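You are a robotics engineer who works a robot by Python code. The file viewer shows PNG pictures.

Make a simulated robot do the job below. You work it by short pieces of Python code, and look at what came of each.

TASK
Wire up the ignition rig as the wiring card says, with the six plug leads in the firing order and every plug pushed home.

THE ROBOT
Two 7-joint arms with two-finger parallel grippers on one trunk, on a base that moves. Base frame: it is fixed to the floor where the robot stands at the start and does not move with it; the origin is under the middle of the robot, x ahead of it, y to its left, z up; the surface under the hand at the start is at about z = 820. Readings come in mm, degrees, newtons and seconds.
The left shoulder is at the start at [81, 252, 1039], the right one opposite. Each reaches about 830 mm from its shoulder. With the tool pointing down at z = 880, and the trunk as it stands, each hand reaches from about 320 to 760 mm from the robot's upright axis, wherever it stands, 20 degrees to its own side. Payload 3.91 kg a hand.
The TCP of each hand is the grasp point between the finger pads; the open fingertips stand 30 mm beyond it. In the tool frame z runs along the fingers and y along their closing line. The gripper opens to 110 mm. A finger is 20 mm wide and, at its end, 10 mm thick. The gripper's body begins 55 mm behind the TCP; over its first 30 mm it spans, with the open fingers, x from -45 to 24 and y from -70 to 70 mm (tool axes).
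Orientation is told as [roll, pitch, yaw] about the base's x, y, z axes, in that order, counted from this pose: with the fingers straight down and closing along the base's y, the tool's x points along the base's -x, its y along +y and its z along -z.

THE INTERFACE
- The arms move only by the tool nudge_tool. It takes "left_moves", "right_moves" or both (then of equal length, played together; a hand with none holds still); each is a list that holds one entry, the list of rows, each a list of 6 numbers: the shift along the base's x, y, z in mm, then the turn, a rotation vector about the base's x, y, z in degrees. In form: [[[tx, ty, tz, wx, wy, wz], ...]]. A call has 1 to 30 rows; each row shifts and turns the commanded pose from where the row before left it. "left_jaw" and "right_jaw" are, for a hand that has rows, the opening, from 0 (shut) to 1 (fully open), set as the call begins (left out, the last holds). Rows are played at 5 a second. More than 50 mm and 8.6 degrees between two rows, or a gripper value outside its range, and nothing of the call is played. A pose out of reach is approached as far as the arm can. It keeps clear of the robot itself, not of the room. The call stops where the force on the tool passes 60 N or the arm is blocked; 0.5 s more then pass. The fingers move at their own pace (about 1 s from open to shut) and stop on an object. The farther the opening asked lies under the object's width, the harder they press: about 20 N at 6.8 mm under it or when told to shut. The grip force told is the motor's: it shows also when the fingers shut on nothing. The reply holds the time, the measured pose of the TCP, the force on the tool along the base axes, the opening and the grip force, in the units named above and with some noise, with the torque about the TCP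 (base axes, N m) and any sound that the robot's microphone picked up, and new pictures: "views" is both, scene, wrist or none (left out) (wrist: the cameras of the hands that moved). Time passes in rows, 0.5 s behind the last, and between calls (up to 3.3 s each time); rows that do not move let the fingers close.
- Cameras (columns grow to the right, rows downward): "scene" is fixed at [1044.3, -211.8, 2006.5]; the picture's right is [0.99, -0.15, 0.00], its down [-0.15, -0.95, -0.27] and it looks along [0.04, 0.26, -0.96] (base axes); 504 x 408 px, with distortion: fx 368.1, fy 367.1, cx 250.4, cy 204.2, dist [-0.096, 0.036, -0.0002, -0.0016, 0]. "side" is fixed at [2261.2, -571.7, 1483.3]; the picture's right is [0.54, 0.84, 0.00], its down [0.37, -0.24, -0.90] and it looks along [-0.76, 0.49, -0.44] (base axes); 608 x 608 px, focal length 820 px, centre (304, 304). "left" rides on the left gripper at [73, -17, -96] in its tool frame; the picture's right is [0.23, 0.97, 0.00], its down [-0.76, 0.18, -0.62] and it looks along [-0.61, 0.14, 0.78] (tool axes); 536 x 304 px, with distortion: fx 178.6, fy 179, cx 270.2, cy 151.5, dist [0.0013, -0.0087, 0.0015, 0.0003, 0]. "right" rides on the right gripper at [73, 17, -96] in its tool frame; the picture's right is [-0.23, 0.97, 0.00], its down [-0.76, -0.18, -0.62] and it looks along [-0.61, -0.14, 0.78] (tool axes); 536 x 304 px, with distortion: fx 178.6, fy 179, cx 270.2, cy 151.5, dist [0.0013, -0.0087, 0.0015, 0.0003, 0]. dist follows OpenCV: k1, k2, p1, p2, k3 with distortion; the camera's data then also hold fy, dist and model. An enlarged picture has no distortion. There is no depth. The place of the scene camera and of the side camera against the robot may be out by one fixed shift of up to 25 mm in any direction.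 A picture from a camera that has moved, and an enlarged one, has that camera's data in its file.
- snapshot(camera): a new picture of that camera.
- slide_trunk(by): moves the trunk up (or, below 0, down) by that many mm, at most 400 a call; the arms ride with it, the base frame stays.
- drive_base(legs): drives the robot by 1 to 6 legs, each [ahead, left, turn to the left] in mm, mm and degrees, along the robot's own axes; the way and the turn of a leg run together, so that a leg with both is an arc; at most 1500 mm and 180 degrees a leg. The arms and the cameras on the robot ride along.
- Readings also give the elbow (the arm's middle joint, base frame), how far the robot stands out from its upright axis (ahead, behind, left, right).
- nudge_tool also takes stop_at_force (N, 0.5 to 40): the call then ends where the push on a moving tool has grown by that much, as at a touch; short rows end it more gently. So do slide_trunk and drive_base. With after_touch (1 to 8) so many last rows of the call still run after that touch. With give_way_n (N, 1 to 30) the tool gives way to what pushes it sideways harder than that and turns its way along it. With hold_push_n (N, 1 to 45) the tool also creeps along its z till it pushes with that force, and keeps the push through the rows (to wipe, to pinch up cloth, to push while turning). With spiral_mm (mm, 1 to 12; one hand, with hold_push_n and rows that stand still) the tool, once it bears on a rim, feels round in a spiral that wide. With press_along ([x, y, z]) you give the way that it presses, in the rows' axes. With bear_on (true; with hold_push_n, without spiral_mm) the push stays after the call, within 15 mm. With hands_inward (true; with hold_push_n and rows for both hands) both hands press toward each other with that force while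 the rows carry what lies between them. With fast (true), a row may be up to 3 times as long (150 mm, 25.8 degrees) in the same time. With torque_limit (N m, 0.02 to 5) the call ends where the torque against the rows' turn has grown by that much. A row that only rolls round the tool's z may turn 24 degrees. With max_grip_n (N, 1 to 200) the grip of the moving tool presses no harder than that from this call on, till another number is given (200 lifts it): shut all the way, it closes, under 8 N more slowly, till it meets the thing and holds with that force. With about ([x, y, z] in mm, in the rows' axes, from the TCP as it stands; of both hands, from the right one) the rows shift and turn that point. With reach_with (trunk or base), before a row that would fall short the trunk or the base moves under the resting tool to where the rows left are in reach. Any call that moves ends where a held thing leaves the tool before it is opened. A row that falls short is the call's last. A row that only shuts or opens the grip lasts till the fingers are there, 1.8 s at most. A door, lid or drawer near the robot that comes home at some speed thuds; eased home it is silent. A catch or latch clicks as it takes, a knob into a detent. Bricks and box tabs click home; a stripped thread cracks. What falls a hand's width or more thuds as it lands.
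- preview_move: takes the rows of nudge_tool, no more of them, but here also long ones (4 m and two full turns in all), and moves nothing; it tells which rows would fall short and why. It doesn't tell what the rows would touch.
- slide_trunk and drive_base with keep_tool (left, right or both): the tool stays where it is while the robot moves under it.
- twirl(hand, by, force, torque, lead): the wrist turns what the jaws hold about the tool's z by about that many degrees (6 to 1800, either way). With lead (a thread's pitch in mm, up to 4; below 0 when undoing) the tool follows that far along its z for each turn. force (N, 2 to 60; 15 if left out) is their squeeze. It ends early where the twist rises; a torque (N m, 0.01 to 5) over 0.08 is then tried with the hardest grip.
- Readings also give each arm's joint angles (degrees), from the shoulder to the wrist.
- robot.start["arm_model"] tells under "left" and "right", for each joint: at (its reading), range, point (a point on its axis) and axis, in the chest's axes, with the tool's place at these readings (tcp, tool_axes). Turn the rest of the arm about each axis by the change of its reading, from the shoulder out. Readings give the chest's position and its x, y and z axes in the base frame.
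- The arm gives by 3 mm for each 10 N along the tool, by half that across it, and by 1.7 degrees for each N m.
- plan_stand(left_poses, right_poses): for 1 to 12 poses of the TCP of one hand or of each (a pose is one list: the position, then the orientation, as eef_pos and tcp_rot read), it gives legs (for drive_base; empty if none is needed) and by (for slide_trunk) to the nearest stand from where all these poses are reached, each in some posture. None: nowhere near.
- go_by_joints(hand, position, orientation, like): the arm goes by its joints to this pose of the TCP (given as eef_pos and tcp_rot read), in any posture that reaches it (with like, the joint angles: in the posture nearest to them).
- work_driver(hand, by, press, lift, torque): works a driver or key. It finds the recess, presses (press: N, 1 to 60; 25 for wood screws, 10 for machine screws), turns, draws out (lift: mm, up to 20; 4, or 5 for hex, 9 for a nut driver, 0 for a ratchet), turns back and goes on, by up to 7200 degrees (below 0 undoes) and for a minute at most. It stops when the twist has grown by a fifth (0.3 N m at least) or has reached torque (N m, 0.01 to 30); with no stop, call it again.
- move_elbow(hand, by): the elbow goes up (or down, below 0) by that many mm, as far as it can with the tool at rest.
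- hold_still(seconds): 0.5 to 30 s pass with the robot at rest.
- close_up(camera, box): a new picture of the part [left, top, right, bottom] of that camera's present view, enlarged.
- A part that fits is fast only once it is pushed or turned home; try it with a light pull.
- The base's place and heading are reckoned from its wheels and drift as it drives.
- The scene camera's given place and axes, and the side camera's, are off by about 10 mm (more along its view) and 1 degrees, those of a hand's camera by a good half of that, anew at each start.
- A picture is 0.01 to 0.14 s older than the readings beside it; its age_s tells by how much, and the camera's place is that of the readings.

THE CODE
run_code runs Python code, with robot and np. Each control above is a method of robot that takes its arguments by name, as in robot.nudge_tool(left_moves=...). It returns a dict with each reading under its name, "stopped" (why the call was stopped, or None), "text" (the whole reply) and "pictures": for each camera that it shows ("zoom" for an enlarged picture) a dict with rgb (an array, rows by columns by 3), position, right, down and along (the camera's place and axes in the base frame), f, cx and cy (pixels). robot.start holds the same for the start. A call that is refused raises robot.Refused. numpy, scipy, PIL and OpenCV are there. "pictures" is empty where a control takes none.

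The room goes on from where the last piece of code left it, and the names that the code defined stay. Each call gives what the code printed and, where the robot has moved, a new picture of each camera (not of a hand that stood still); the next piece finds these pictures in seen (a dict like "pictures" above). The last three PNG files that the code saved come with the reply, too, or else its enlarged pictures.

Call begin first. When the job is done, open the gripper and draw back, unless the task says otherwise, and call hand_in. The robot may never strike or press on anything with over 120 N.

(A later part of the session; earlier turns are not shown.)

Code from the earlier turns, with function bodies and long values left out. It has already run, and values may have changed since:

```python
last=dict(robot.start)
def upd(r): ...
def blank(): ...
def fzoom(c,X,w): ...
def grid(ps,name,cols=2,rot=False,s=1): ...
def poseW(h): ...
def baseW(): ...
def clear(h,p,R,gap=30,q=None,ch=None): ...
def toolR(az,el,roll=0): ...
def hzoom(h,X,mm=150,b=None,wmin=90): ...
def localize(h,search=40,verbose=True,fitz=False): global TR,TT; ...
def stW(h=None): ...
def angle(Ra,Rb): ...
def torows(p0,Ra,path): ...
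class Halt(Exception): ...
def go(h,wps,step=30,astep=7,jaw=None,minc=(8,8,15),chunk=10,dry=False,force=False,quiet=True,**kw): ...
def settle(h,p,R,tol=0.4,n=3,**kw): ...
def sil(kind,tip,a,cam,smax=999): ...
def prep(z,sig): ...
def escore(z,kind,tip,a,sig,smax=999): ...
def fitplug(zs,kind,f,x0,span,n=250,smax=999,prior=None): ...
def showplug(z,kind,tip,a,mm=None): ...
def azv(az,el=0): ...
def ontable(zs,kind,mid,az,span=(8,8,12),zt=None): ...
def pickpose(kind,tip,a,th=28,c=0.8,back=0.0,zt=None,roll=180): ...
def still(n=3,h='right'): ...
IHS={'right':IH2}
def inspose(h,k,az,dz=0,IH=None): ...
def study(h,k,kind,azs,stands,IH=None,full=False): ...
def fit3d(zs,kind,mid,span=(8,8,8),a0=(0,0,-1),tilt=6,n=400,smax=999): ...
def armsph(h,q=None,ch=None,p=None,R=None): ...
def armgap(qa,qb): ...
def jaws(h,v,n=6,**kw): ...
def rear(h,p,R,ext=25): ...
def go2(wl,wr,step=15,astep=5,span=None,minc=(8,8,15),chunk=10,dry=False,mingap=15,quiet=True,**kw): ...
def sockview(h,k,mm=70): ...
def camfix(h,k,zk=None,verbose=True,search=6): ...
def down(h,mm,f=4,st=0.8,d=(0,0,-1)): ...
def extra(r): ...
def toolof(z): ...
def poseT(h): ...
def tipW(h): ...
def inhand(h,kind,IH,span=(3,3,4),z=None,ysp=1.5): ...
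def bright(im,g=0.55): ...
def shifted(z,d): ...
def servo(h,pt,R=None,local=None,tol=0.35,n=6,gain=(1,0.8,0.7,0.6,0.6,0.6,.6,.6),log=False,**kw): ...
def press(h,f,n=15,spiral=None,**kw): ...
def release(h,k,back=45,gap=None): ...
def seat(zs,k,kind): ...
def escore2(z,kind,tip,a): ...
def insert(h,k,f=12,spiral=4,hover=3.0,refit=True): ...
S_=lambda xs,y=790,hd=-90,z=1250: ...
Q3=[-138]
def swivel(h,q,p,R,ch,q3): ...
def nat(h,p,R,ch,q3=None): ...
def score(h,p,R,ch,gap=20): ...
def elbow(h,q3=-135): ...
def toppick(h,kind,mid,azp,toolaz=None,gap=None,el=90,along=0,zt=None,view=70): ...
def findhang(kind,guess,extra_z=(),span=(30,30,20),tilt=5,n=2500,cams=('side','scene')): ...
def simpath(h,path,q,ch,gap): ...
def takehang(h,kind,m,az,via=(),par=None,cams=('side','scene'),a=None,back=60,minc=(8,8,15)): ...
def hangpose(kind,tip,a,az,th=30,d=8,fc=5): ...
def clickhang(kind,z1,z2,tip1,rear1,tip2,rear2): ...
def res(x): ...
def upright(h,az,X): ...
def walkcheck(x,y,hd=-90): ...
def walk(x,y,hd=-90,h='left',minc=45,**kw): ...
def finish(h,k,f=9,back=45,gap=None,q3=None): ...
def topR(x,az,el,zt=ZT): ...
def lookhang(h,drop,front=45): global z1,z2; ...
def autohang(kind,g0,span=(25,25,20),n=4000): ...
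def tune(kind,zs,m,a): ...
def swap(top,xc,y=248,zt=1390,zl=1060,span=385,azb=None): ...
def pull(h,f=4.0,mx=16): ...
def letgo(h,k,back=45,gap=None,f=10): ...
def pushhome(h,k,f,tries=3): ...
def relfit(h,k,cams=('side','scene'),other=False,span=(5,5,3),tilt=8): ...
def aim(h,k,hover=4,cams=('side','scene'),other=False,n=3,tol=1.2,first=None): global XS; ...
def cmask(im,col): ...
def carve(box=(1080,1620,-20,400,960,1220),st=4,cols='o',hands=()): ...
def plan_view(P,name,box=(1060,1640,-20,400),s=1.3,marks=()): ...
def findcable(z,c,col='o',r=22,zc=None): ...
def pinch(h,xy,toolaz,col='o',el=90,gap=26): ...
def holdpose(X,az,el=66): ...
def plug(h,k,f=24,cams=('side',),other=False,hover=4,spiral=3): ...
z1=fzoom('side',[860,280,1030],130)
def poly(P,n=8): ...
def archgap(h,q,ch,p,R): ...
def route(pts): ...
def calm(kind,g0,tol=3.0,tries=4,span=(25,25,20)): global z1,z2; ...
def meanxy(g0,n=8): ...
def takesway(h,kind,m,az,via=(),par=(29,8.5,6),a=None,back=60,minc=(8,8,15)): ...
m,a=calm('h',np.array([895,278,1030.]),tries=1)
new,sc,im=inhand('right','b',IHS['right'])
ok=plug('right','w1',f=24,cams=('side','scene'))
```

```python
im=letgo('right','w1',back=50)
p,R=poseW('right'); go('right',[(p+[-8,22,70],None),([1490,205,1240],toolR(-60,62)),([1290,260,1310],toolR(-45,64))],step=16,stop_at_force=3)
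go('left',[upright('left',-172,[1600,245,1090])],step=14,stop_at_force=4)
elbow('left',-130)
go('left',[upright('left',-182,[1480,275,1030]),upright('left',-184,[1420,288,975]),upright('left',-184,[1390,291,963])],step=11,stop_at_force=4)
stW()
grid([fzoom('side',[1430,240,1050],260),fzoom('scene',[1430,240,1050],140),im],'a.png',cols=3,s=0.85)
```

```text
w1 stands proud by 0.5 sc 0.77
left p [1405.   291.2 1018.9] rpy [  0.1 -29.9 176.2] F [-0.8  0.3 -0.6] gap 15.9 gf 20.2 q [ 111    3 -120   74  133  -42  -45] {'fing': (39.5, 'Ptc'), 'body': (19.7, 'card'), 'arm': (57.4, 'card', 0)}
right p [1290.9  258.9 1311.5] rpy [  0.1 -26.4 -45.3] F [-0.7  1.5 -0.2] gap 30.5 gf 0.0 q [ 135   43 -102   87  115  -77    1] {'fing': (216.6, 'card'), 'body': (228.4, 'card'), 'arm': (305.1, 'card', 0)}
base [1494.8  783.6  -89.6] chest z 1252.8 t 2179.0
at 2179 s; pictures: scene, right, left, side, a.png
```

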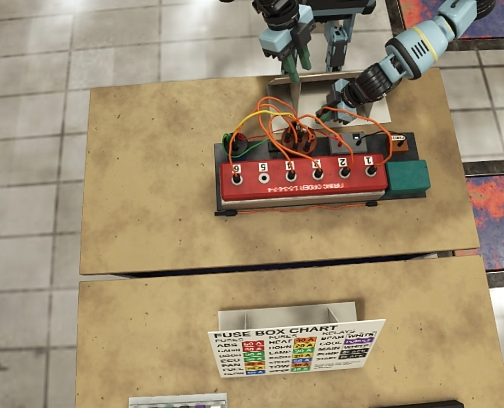

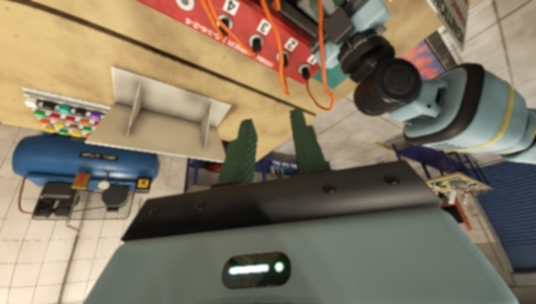

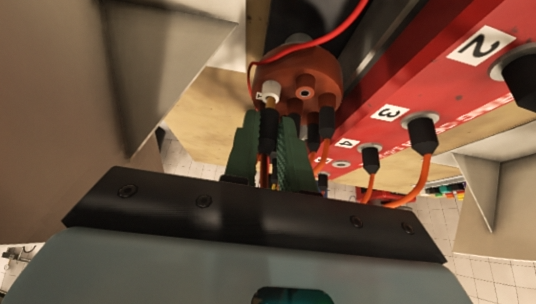

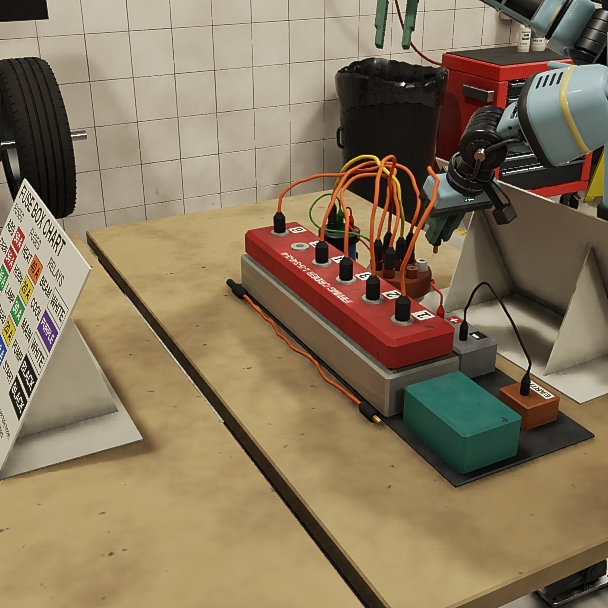

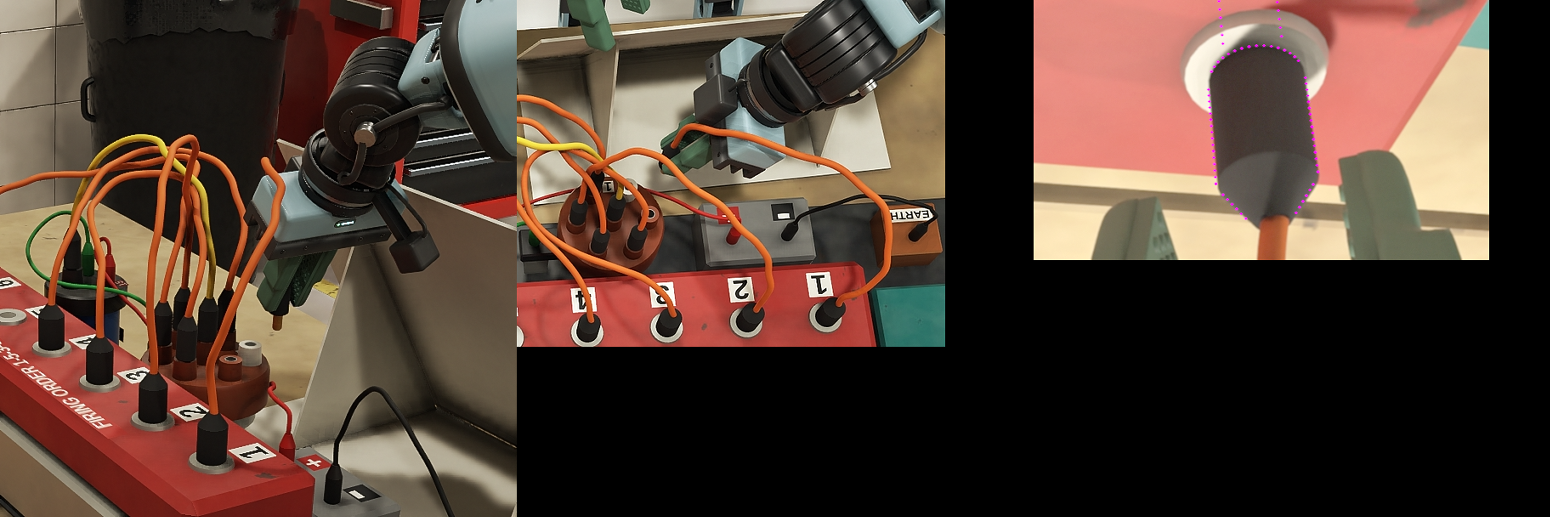

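```python
go('left',[inspose('left','t1',-183,12)],step=8,stop_at_force=4,minc=(5,5,15))
print(last['left_force'])
ok=plug('left','t1',f=24,cams=('side',)); print(ok)
if ok: print(pull('left',4))
stW('left')
```

```text
[0.5, -0.2, -0.6]
tip-socket [ 2.85  2.37 14.57] axis [ 0.    0.06 -1.  ] sc 0.60 in hand (array([14.71, -0.17, 51.46]), array([ 0.5 , -0.06,  0.86])) was (array([13.06,  0.41, 54.19]), array([ 0.5 , -0.  ,  0.87]))
tip-socket [-1.16 -0.17  3.46] axis [-0.04  0.02 -1.  ] sc 0.55 in hand (array([14.29, -0.46, 51.63]), array([ 0.47, -0.08,  0.88])) was (array([14.71, -0.17, 51.46]), array([ 0.5 , -0.06,  0.86]))
tip-socket [-0.22 -1.69  5.31] axis [-0.04 -0.01 -1.  ] sc 0.56 in hand (array([13.89, -0.34, 51.51]), array([ 0.44, -0.06,  0.9 ])) was (array([14.29, -0.46, 51.63]), array([ 0.47, -0.08,  0.88]))
the left tool went since the first touch: [2.7, -0.8, -13.2] | heard: snap | stops so far: 1 | stopped in row 15 (left hand): it sank and bears again, or is held from two sides; the commanded pose is now the measured one [0.2, 1.2, 0.9] tip [  1.05   1.05 -14.24]
True
pull True [(-4.1, -0.4)]
True
left p [1370.9  290.6  978.2] rpy [  2.8 -28.2 175.4] F [ 0.3  2.8 -4.1] gap 15.9 gf 19.9 q [ 107   -4 -122   68  128  -39  -41] {'fing': (5.3, 't1'), 'body': (11.4, 'Ptc'), 'arm': (42.2, 'card', 0)}
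base [1494.8  783.6  -89.6] chest z 1252.8 t 2189.4
at 2189 s; pictures: scene, left, side, a.png
```

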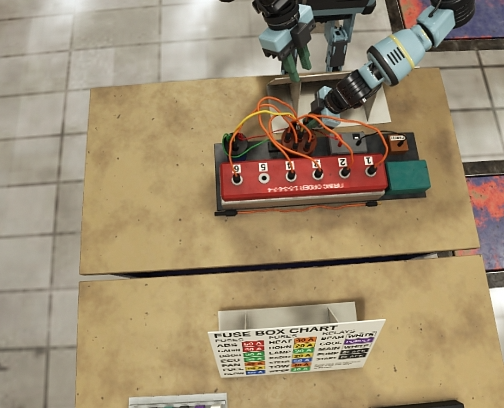

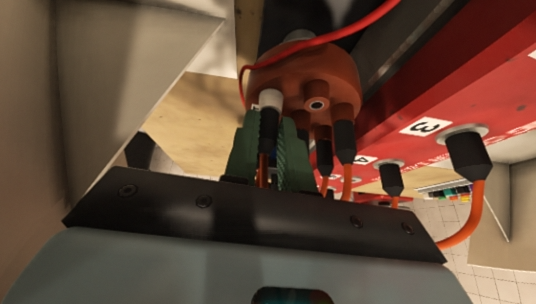

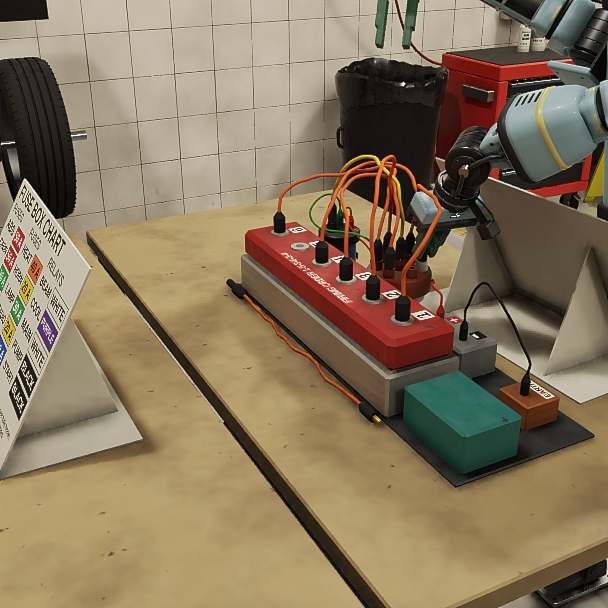

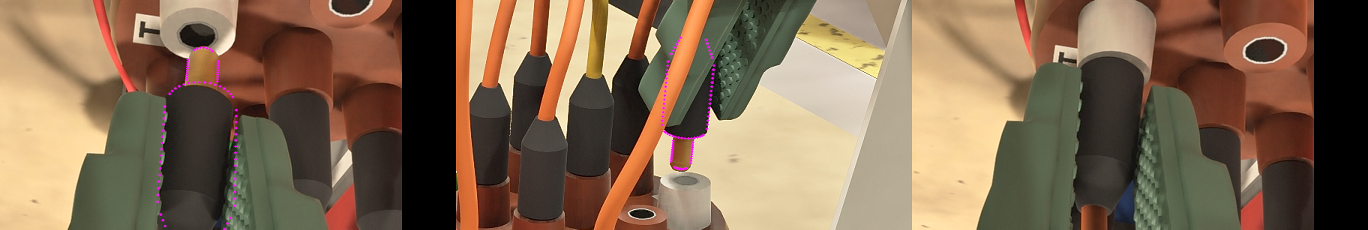

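```python
im=letgo('left','t1',gap=22,back=35)
p,R=poseW('left'); go('left',[(p+[70,-2,10],None),([1540,280,1060],toolR(-182,60))],step=12,stop_at_force=3,minc=(5,5,15))
a1=fzoom('scene',[1450,240,1050],140)
go('left',[([1580,280,1180],toolR(-170,60)),([1660,275,1300],toolR(-135,63))],step=16,stop_at_force=3)
stW()
grid([im,a1,fzoom('side',[1380,220,1050],300),fzoom('scene',[1380,220,1050],190)],'a.png',cols=2,s=0.9)
```

```text
t1 stands proud by 0.0 sc 0.61
left p [1660.6  274.5 1298.6] rpy [   0.4  -27.1 -135.2] F [ 0.3  0.3 -0.1] gap 21.9 gf 0.0 q [ 150   36 -122   92  127  -63    0] {'fing': (203.1, 'card'), 'body': (214.6, 'card'), 'arm': (290.0, 'card', 0)}
right p [1289.8  259.3 1311.4] rpy [  0.1 -26.4 -45.4] F [ 0.9 -0.5 -0.2] gap 30.5 gf 0.1 q [ 136   43 -102   88  115  -77    1] {'fing': (216.3, 'card'), 'body': (228.1, 'card'), 'arm': (304.9, 'card', 0)}
base [1494.8  783.6  -89.6] chest z 1250.0 t 2213.9
at 2214 s; pictures: scene, left, side, a.png
```

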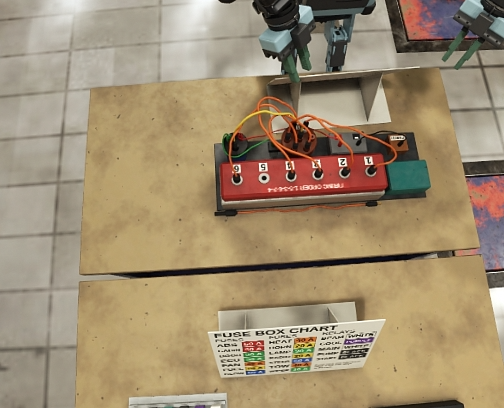

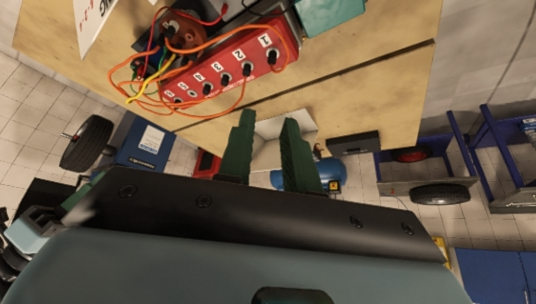

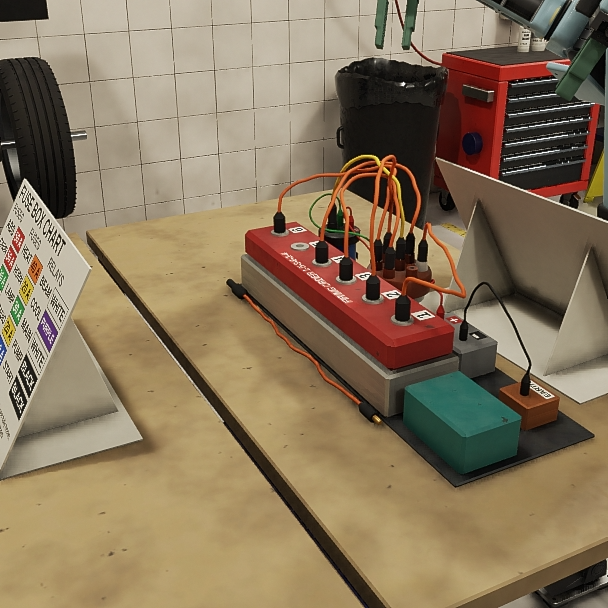

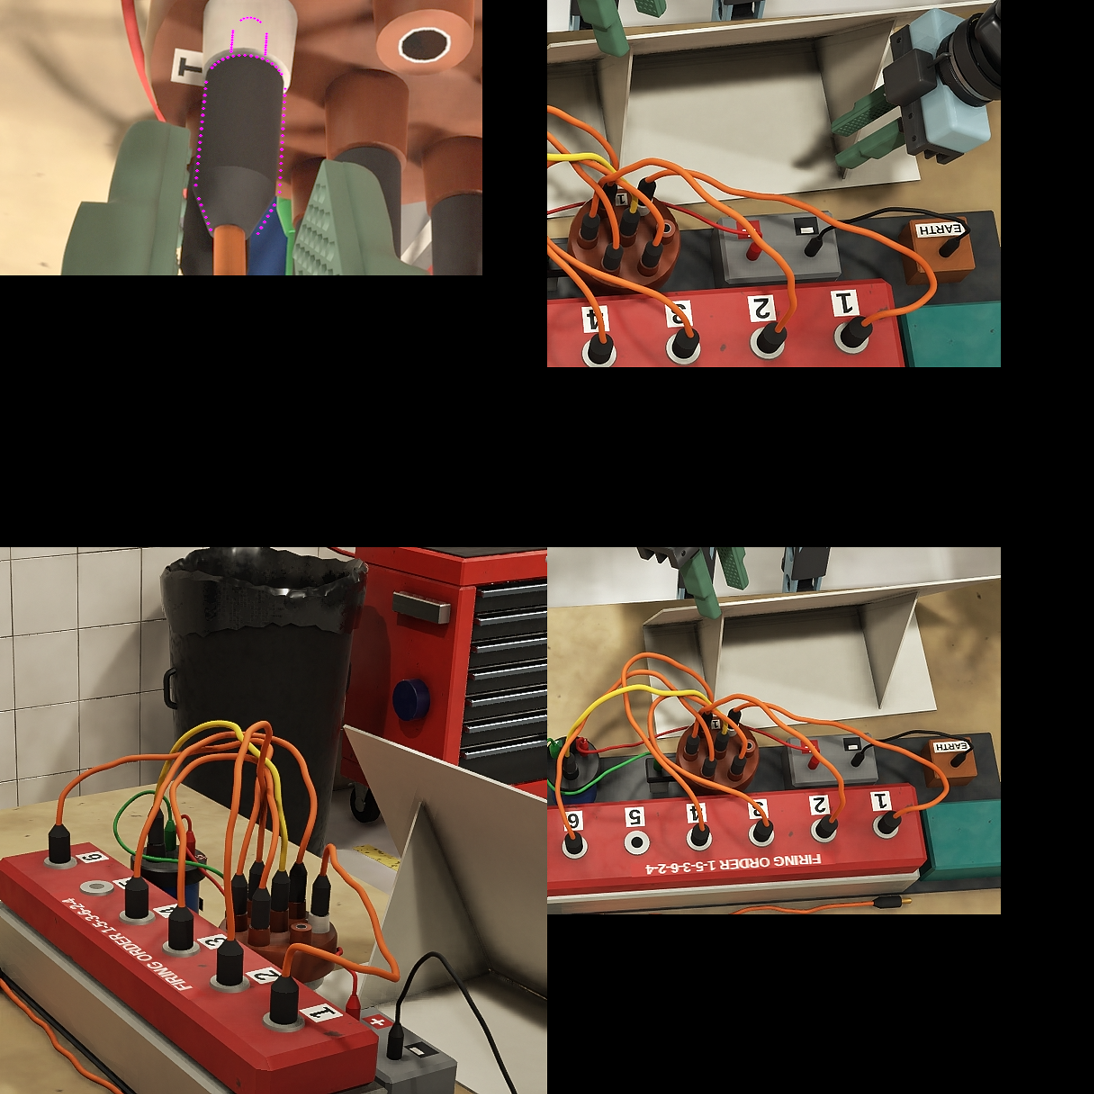

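```python
route([(1200,990,-90),(400,990,-70),(230,600,0),(260,200,0)])
ok=localize('left',search=70) or localize('right',search=70); print(ok,baseW()); assert ok
walk(348,200,0,'right')
r=upd(robot.slide_trunk(by=-90)); print(r['stopped']); stW()
z=fzoom('scene',[1100,64,830],84)
x,sc,tip,a=ontable([z],'b',[1102,64],180,span=(10,10,12)); print(x,sc,tip)
grid([showplug(z,'b',tip,a),fzoom('side',[1090,64,830],102)],'a.png')
```

```text
loc left n 7 / 8 shift [-11.73 -18.1 ] rot -0.90 res 0.65
loc left n 7 / 7 shift [ 0.1  -0.03] rot -0.03 res 0.58
True (np.float64(268.41322142039877), np.float64(200.97407510351013), np.float64(-0.1567003287897819))
walk 1.7s (310.3, 'fuse', 'right', 'fing') located [347.3 205.   -0.4]
None
left p [ 859.   365.4 1210.8] rpy [  0.3 -27.3 -45.8] F [0.8 0.1 0.5] gap 21.9 gf 0.1 q [127  41 -62 101  97 -96  18] {'fing': (329.5, 'Pc1'), 'body': (347.9, 'Pc1'), 'arm': (308.1, 'table', 9)}
right p [ 867.7   -5.1 1223.1] rpy [  0.2 -26.3  43.8] F [-0.9  0.6  0.9] gap 30.5 gf 0.1 q [ 121   41  -51   97   94 -105   14] {'fing': (271.4, 'fuse'), 'body': (261.9, 'fuse'), 'arm': (275.5, 'fuse', 4)}
base [347.5 205.   -0.4] chest z 1152.2 t 2239.8
[1103.62   64.63  179.24] 0.8533380603345557 [1053.29   65.31  830.5 ]
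at 2240 s; pictures: scene, right, left, side, a.png
```

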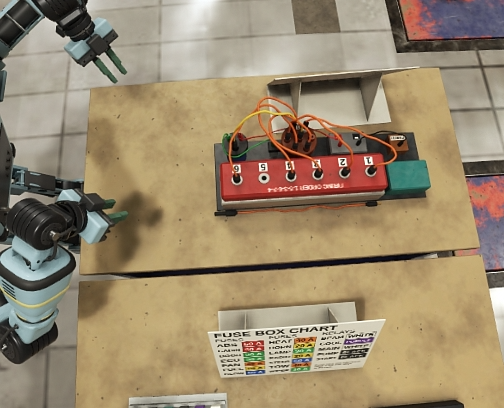

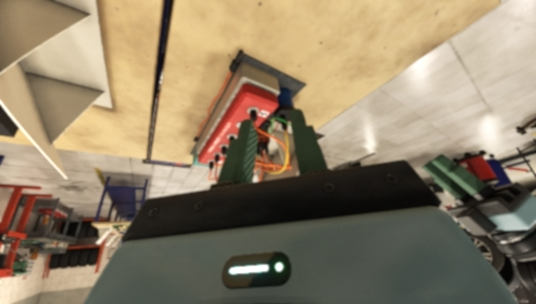

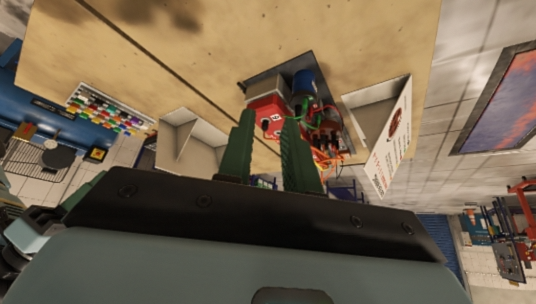

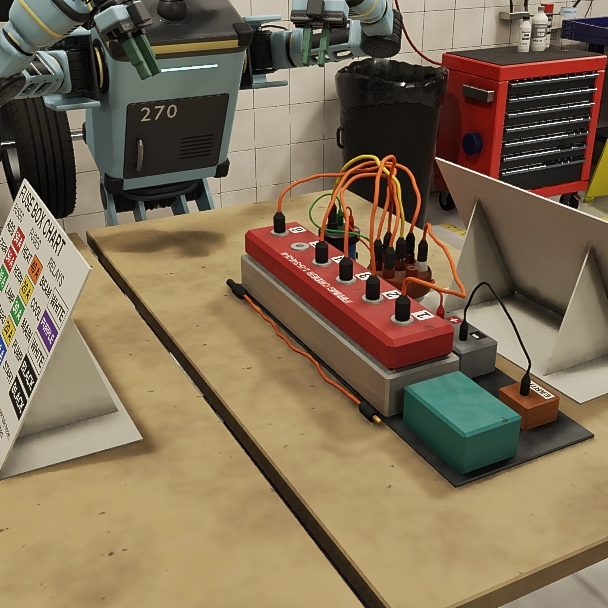

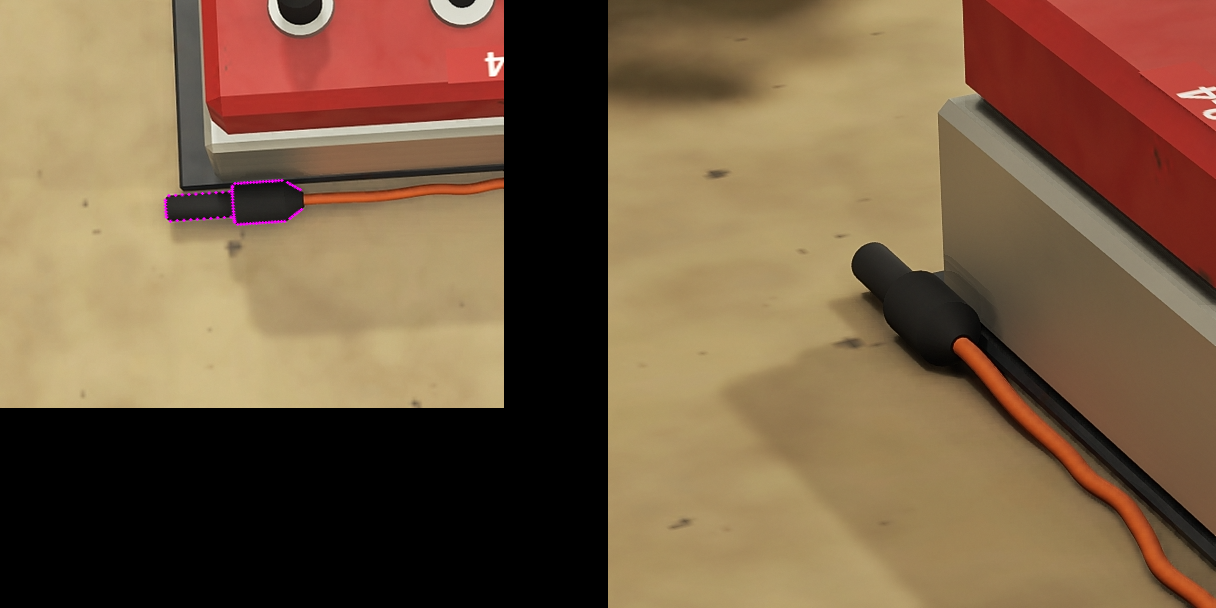

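```python
def stempose(tip,a):
    az=np.degrees(np.arctan2(-a[1],-a[0])); R=toolR(az,60); c=tip-a*7.5; c[2]=828.3
    return c-R@[0,0,30.],R
p,R=stempose(tip,a); print(p,clear('right',p,R,27))
go('right',[(p+[-90,0,200],R),(p+[-20,0,70],R)],jaw=27/110)
z=hzoom('right',[1085,65,830],150); x,sc,tip,a=ontable([z],'b',x[:2],x[2],span=(7,7,5)); print(x,sc,tip)
p,R=stempose(tip,a); print(p,clear('right',p,R,27))
grid([bright(showplug(z,'b',tip,a),0.7)],'a.png')
```

```text
[1045.79   65.41  854.28] {'fing': (2.3, 'plate'), 'body': (14.9, 'grey'), 'arm': (65.6, 'red', 0)}
[1104.78   65.3   178.48] 0.553579050014201 [1054.46   66.63  830.5 ]
[1046.96   66.83  854.28] {'fing': (2.2, 'plate'), 'body': (13.4, 'grey'), 'arm': (64.0, 'red', 0)}
at 2243 s; pictures: scene, right, side, a.png
```

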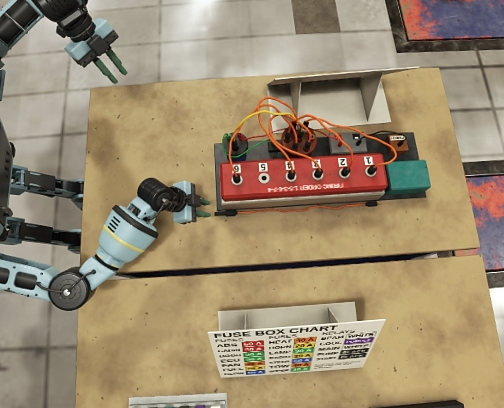

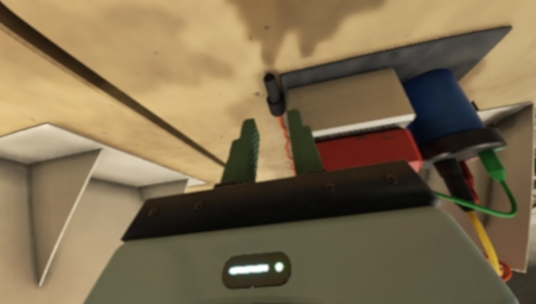

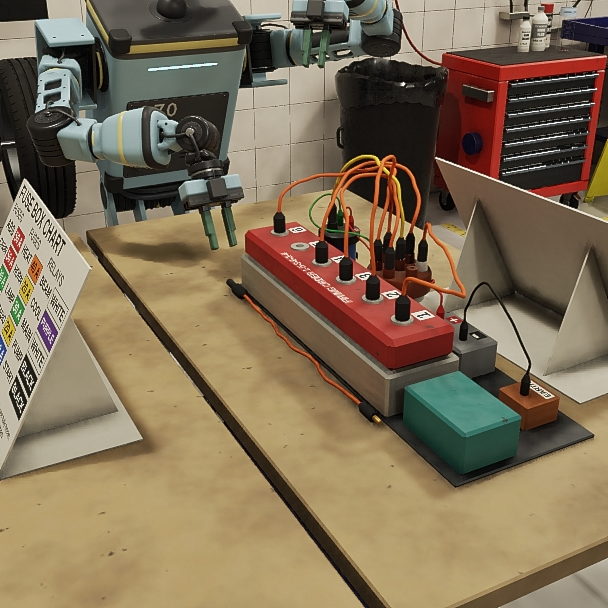

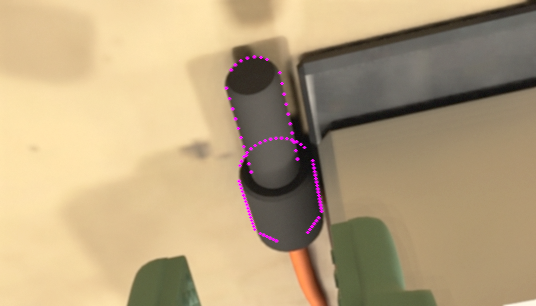

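```python
p=p+[0,-0.6,0]
go('right',[(p+[-4,0,18],R)],step=12,minc=(3,5,15)); servo('right',p+[0,0,16],R,tol=1,n=2)
r=down('right',poseW('right')[0][2]-p[2],3,st=1.2); print(r['stopped'],poseW('right')[0]-p)
if r['stopped']: upd(robot.nudge_tool(right_moves=[[[0,0,1.5,0,0,0]]]))
jaws('right',0); print(last['right_finger_gap'],last['right_force']); stW('right')
grid([bright(hzoom('right',tip+[10,0,0],110),0.7),fzoom('side',[1070,64,840],102)['rgb'][150:456,36:572]],'a.png')
```

```text
None [0.47 1.21 2.02]
12.7 [0.1, -0.4, -0.3]
right p [1047.4   67.4  856.3] rpy [ -0.  -29.9  -1.4] F [ 0.1 -0.4 -0.3] gap 12.7 gf 20.0 q [ 96  18 -76  65  47 -68  51] {'fing': (2.6, 'plate'), 'body': (13.1, 'grey'), 'arm': (63.6, 'red', 0)}
base [347.5 205.   -0.4] chest z 1156.1 t 2249.7
at 2250 s; pictures: scene, right, side, a.png
```

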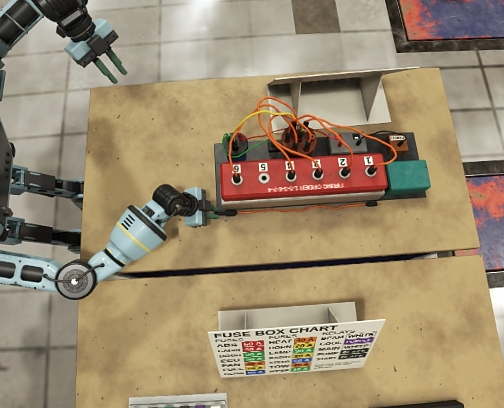

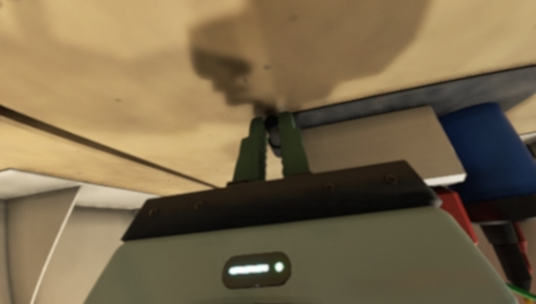

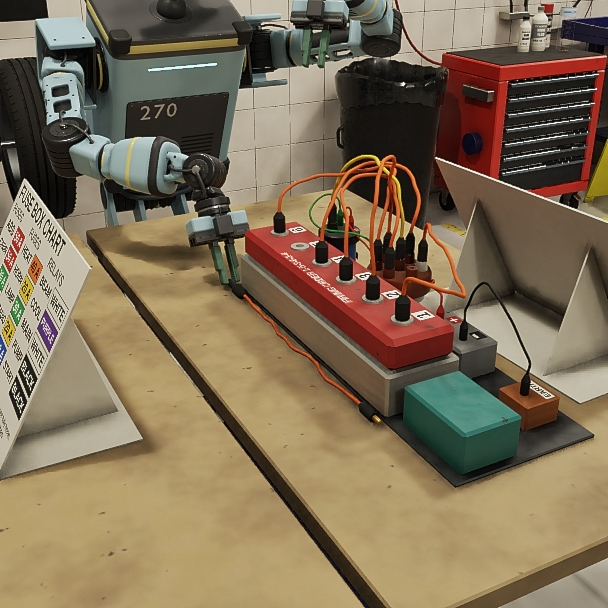

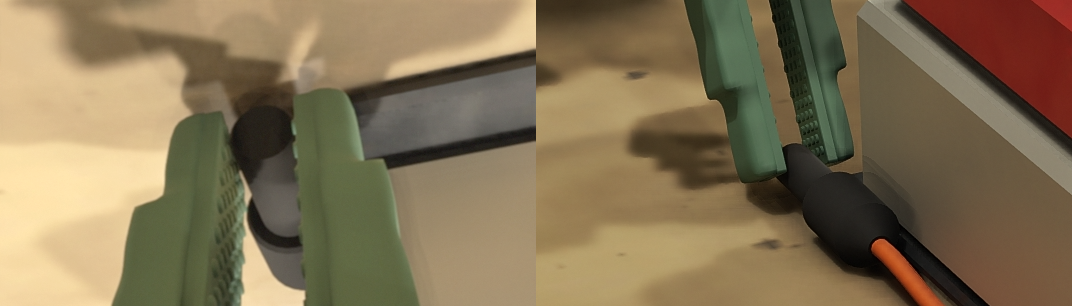

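```python
p,R=poseW('right')
go('right',[(p+[-40,-8,0.5],None),(p+[-130,-30,0.5],None)],step=6,minc=(-1,5,15),stop_at_force=5)
print(last['right_finger_gap'])
jaws('right',40/110,n=5); p,R=poseW('right'); go('right',[(p+[-15,0,40],None),(p+[-20,0,120],toolR(0,68))],step=15,minc=(-1,5,15))
g=[1104-130,36]; z=fzoom('scene',[g[0],g[1],830],84); z2=fzoom('side',[g[0],g[1],830],102)
x,sc,tip,a=ontable([z,z2],'b',g,178,span=(15,15,20)); print(x,sc)
if sc>0.5: toppick('right','b',x[:2],x[2],0,el=72); stW('right')
else: grid([showplug(z,'b',tip,a),z2],'a.png')
```

```text
12.7
[975.28  34.25 178.93] 0.7810623623413684
plug [976.04  35.26 178.9 ] sc 0.58
gap 20.5
right p [967.6  35.9 851.5] rpy [  0.  -17.9  -0.8] F [-0.5  0.1  2.2] gap 20.5 gf 20.1 q [ 93  28 -75  82  56 -80  53] {'fing': (0.4, 'table'), 'body': (20.7, 'table'), 'arm': (112.9, 'table', 0)}
base [347.5 205.   -0.4] chest z 1157.2 t 2268.7
at 2269 s; pictures: scene, right, side, a.png
```

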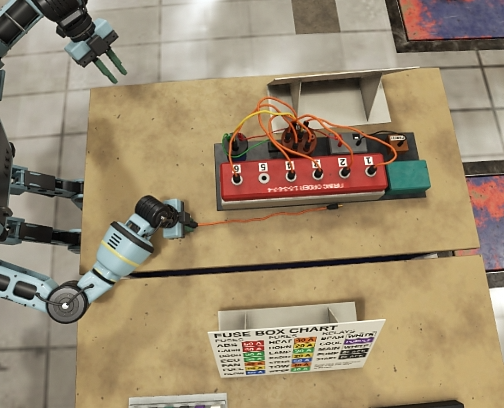

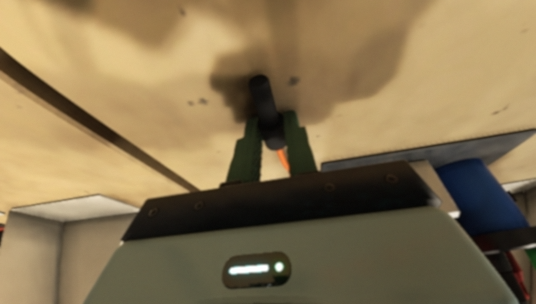

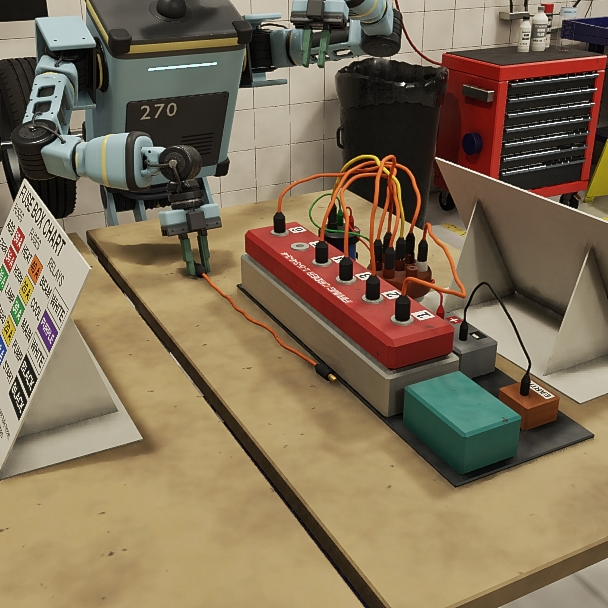

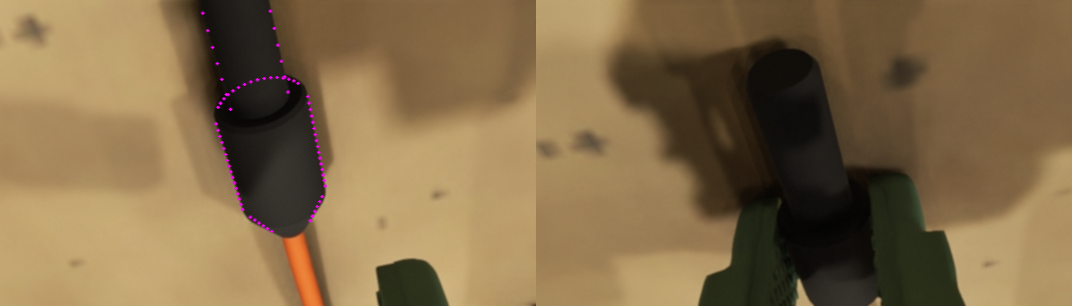

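```python
go('right',[([955,33,880],None)],step=12,minc=(-1,5,15))
go('right',[([890,15,1020],None),([860,5,1200],toolR(0,62))],step=20)
r=upd(robot.slide_trunk(by=float(1246-last['chest position'][2]))); print(r['stopped'])
go('right',[([860,15,1400],toolR(10,56))],step=18)
route([(240,200,0)]); elbow('left',-100)
bx,by,bh=baseW()
go2([([bx+500,by+215,1280],toolR(-60,60))],[([bx+525,by-105,1400],toolR(70,56))],step=10,astep=3)
route([(230,600,-70),(400,1000,-90),(915,1000,-90),(915,840,-90)])
ok=localize('right',search=70); print(ok,baseW()); stW(); blank()
```

```text
None
loc right n 10 / 12 shift [30.93 45.67] rot 2.40 res 0.71
loc right n 10 / 10 shift [0.98 1.36] rot 0.16 res 0.24
True (np.float64(911.4210390756999), np.float64(806.642457509581), np.float64(-92.50837440571296))
left p [1112.6  304.5 1281.1] rpy [  -0.2  -30.  -152.1] F [0.5 0.1 0.5] gap 21.9 gf 0.1 q [129  50 -97  94 118 -75 -15] {'fing': (237.9, 'card'), 'body': (219.9, 'card'), 'arm': (267.5, 'card', 3)}
right p [ 792.6  292.1 1402.1] rpy [  0.  -33.7 -22.1] F [-0.6  0.5 -0.4] gap 20.5 gf 19.9 q [ 115   21  -54   66   99 -102  -16] {'fing': (502.8, 'Pct'), 'body': (523.9, 'Pct'), 'arm': (426.0, 'table', 10)}
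base [911.4 806.6 -92.5] chest z 1252.8 t 2311.8
at 2317 s; pictures: scene, right, left, side, z.png
```

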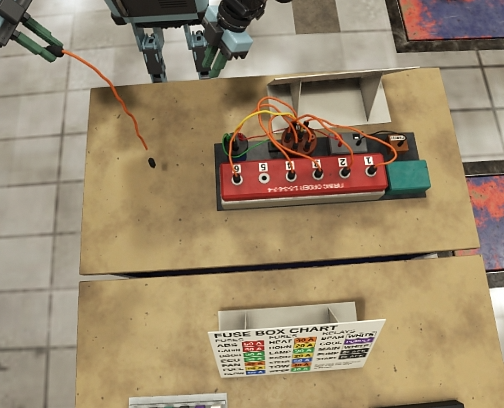

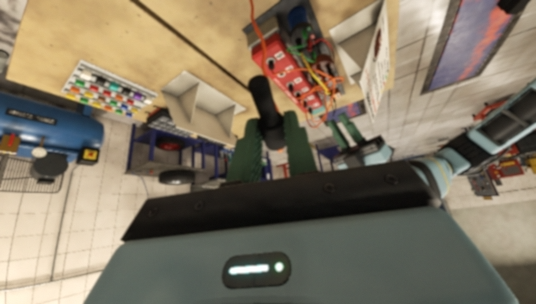

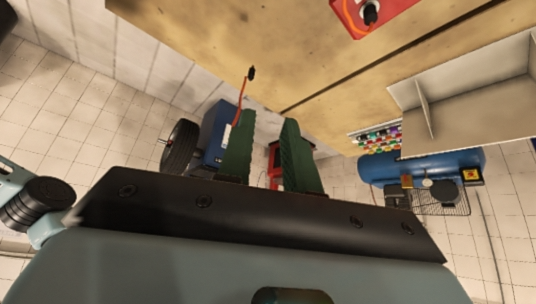

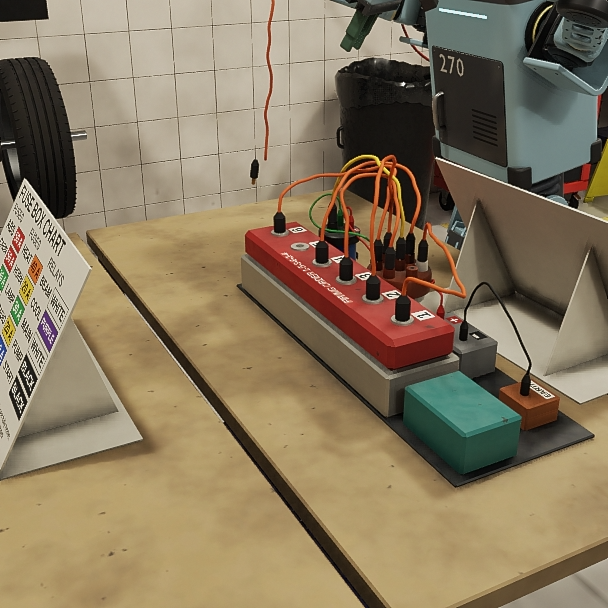

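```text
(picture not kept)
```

```python
go2([([1090,290,1260],toolR(-152,60))],[([795,280,1410],toolR(-20,56))],step=4,astep=2)
upd(robot.hold_still(seconds=30)); upd(robot.hold_still(seconds=25))
g0=lookhang('right',405,70)
m,t,a,sc=fit3d([z1,z2],'h',g0,(35,30,25),n=4000,tilt=10); print(m,a,sc)
m2,sp=meanxy(np.r_[g0[:2],m[2]],n=9); print(m2,sp)
grid([z1['rgb'][100:508],z2],'a.png')
```

```text
[897.71 241.   991.74]
[905.7  243.98 988.68] [ 0.03 -0.02 -1.  ] 0.4842147820383854
sway [[896.0, 244.0], [949.0, 229.0], [902.0, 242.0], [900.0, 243.0], [911.0, 240.0], [915.0, 239.0]]
[922.24 236.46 988.68] [52.59 14.52]
at 2390 s; pictures: scene, right, left, side, a.png
```

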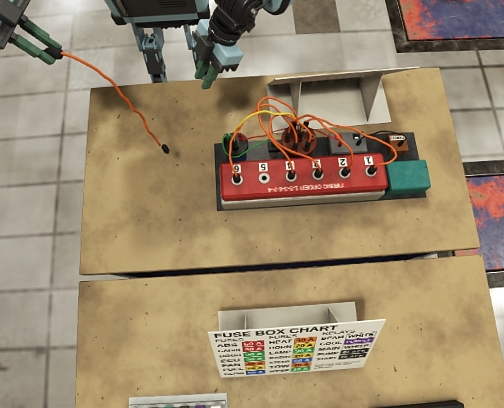

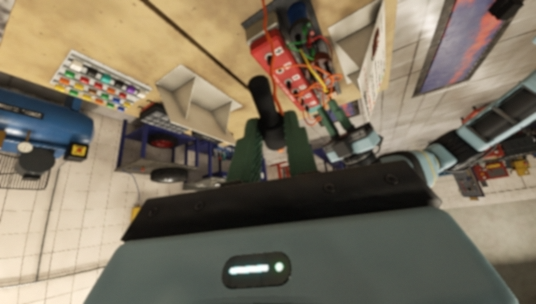

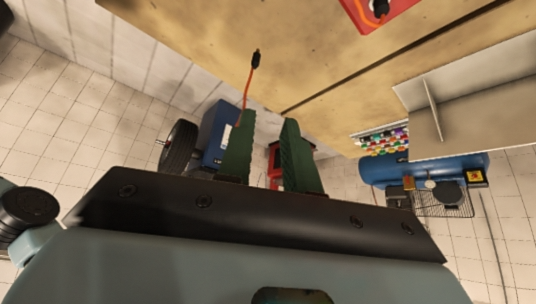

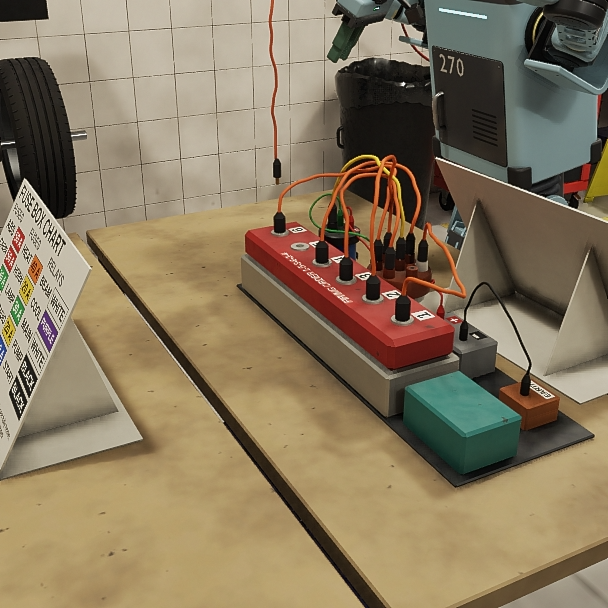

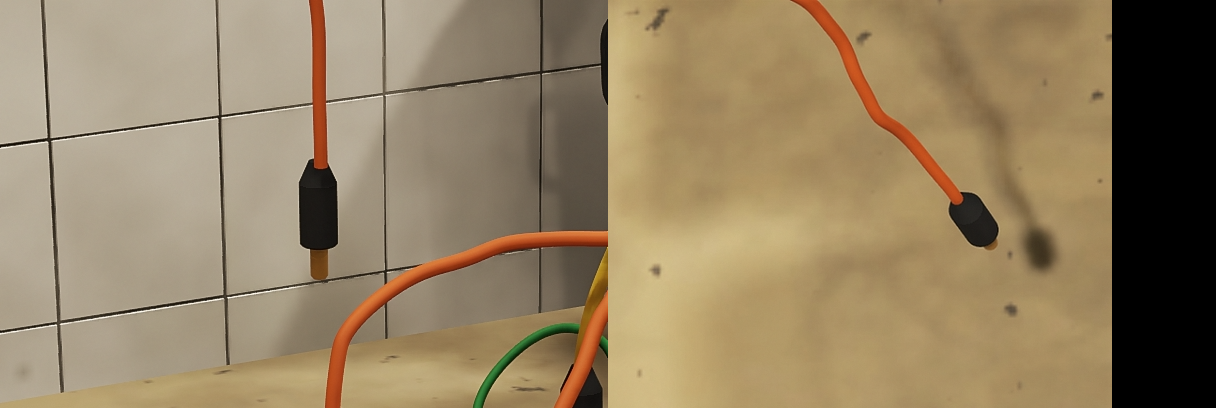

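```python
takesway('left','h',np.array([923,236,986.]),-150,par=(29,8.5,7),via=[([1025,310,1200],toolR(-150,60))]); stW('left')
```

```text
offset in fingers [-9.15  1.51 -4.23] [-0.04 -0.01 -1.  ] sc 0.50
  offset in fingers [-0.02 -2.22 -5.21] [-0.01  0.02 -1.  ] sc 0.73
  offset in fingers [ 0.96 -4.26 -3.67] [ 0.08  0.08 -0.99] sc 0.65
gap 15.9 in hand (array([13.37, -0.24, 49.52]), array([ 0.49, -0.  ,  0.87])) sc 0.79
left p [ 938.4  235.6 1016.8] rpy [  -0.3  -29.2 -149.4] F [-0.6 -0.1 -0.4] gap 15.9 gf 20.2 q [ 103   23 -106   80   97  -47   -2] {'fing': (150.3, 'red'), 'body': (100.2, 'Pc1'), 'arm': (121.6, 'card', 4)}
base [911.5 806.5 -92.5] chest z 1253.2 t 2420.6
at 2421 s; pictures: scene, left, side, a.png
```

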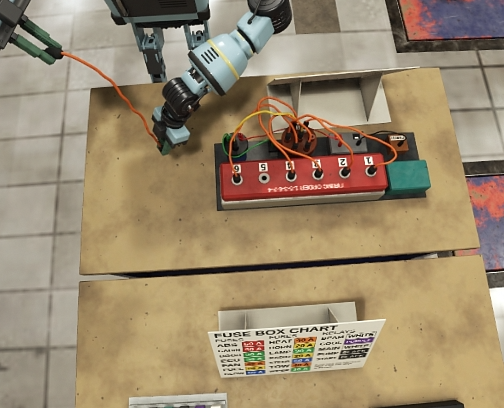

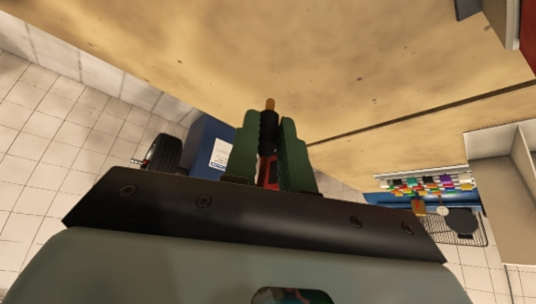

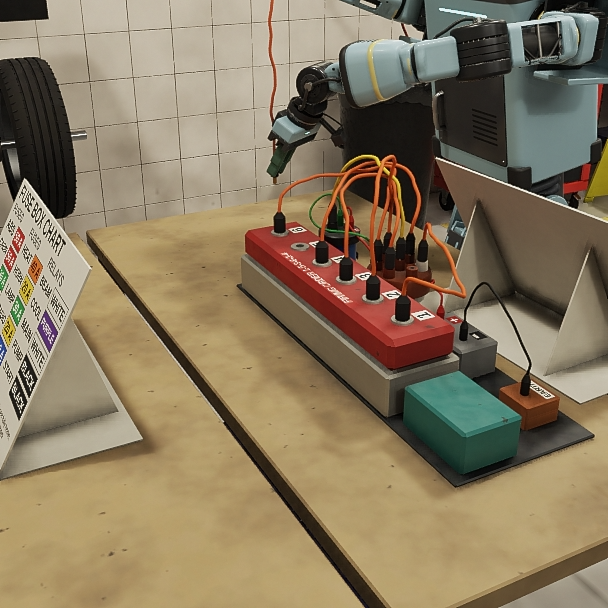

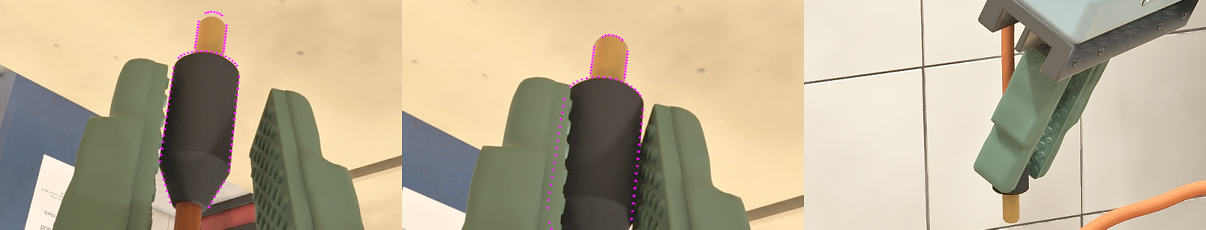

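```python
jaws('left',21.5/110,n=5)
p,R=poseW('left'); servo('left',p+[0,0,4.5],None,tol=0.7,n=3); upd(robot.hold_still(seconds=1))
jaws('left',0)
IHS['left'],sc,im=inhand('left','h',(np.array([13.5,0,53.5]),IHS['left'][1])); print(last['left_finger_gap'],IHS['left'],sc)
grid([bright(im),fzoom('side',tipW('left')+[0,0,40],102)['rgb'][150:456,36:572]],'a.png')
```

```text
16.1 (array([14.89,  0.88, 53.79]), array([ 0.51, -0.01,  0.86])) 0.8559724664758772
at 2427 s; pictures: scene, side, a.png
```

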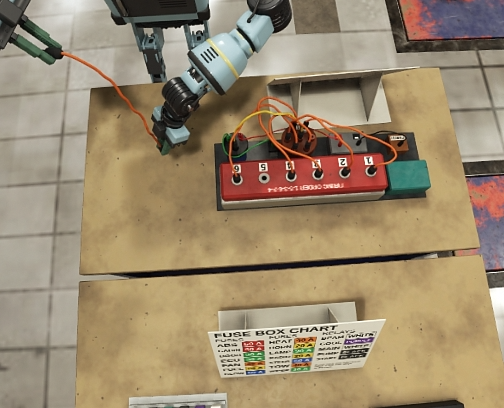

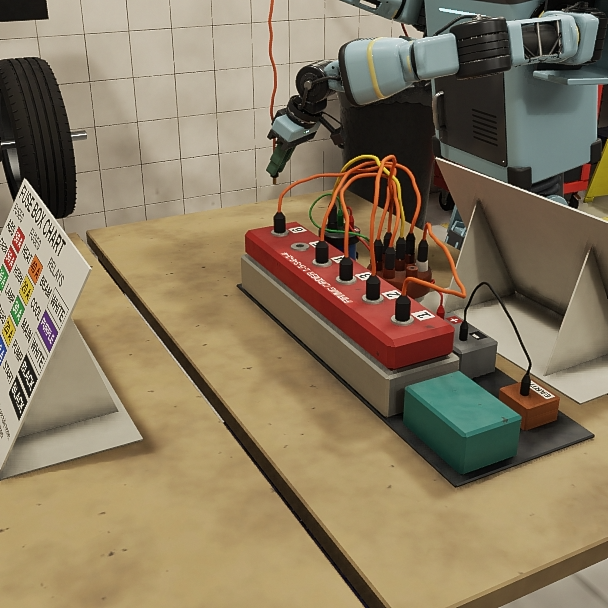

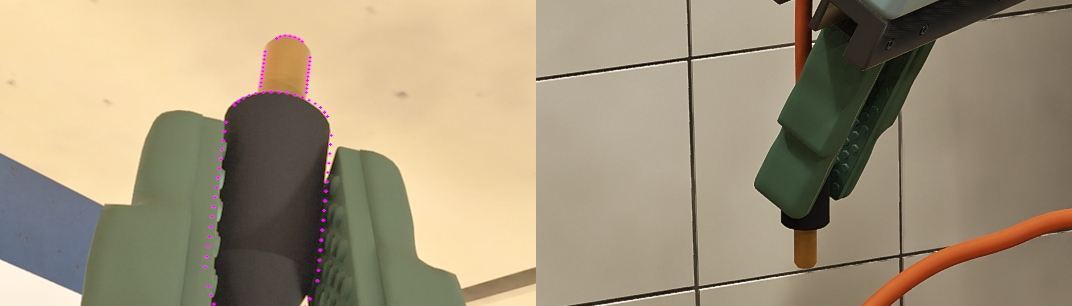

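```python
swap('right',865,y=258)
upd(robot.hold_still(seconds=12))
g0=lookhang('left',368,75)
m,a=calm('b',np.array([832,292,1025.]),tries=2)
takehang('right','b',m,-15,a=a,par=(29,8.5,6))
new,sc,im=inhand('left','h',IHS['left']); print(new,sc,IHS['left']); IHS['left']=new
Q3[0]=-125
study('left','t5','h',[-195,-185,-175],S_([1320,1380],778,z=1245))
Q3[0]=-100
study('right','w5','b',[10,5,0,-10,-20,-40],S_([1320,1350,1380],778,z=1245))
```

```text
[ 846.66  244.14 1019.25]
calm [ 836.79  291.67 1021.02] spread [0.1  0.07 0.04] 3
hang [ 837.01  291.11 1021.18] [ 0.05 -0.   -1.  ] sc 0.68
  offset in fingers [ 0.33 -0.27  0.09] sc 0.65
gap 20.9 in hand (array([21.98, -0.15, 73.58]), array([ 0.46, -0.  ,  0.89])) sc 0.69
(array([14.64,  0.67, 54.63]), array([ 0.51, -0.01,  0.86])) 0.8392023493763432 (array([14.89,  0.88, 53.79]), array([ 0.51, -0.01,  0.86]))
left t5 (1320, 778, -90, 1245) -195:66/f8Pt3/b8Pt3 -185:58/f7Pt1/b11Pt3 -175:51/f6Pt1/b9Pt1
left t5 (1380, 778, -90, 1245) -195:68 -185:61 -175:54
right w5 (1320, 778, -90, 1245) 10:-99/f10red/b28red 5:-5/f10red/b28red 0:36/f10red/b28red -10:75/f10red/b28red -20:76/f10red/b28red -40:82/f10red/b28Pw6
right w5 (1350, 778, -90, 1245) 10:-99 5:6 0:41 -10:75 -20:76 -40:82
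right w5 (1380, 778, -90, 1245) 10:-99 5:7 0:41 -10:75 -20:76 -40:82
at 2467 s; pictures: scene, right, left, side, a.png
```

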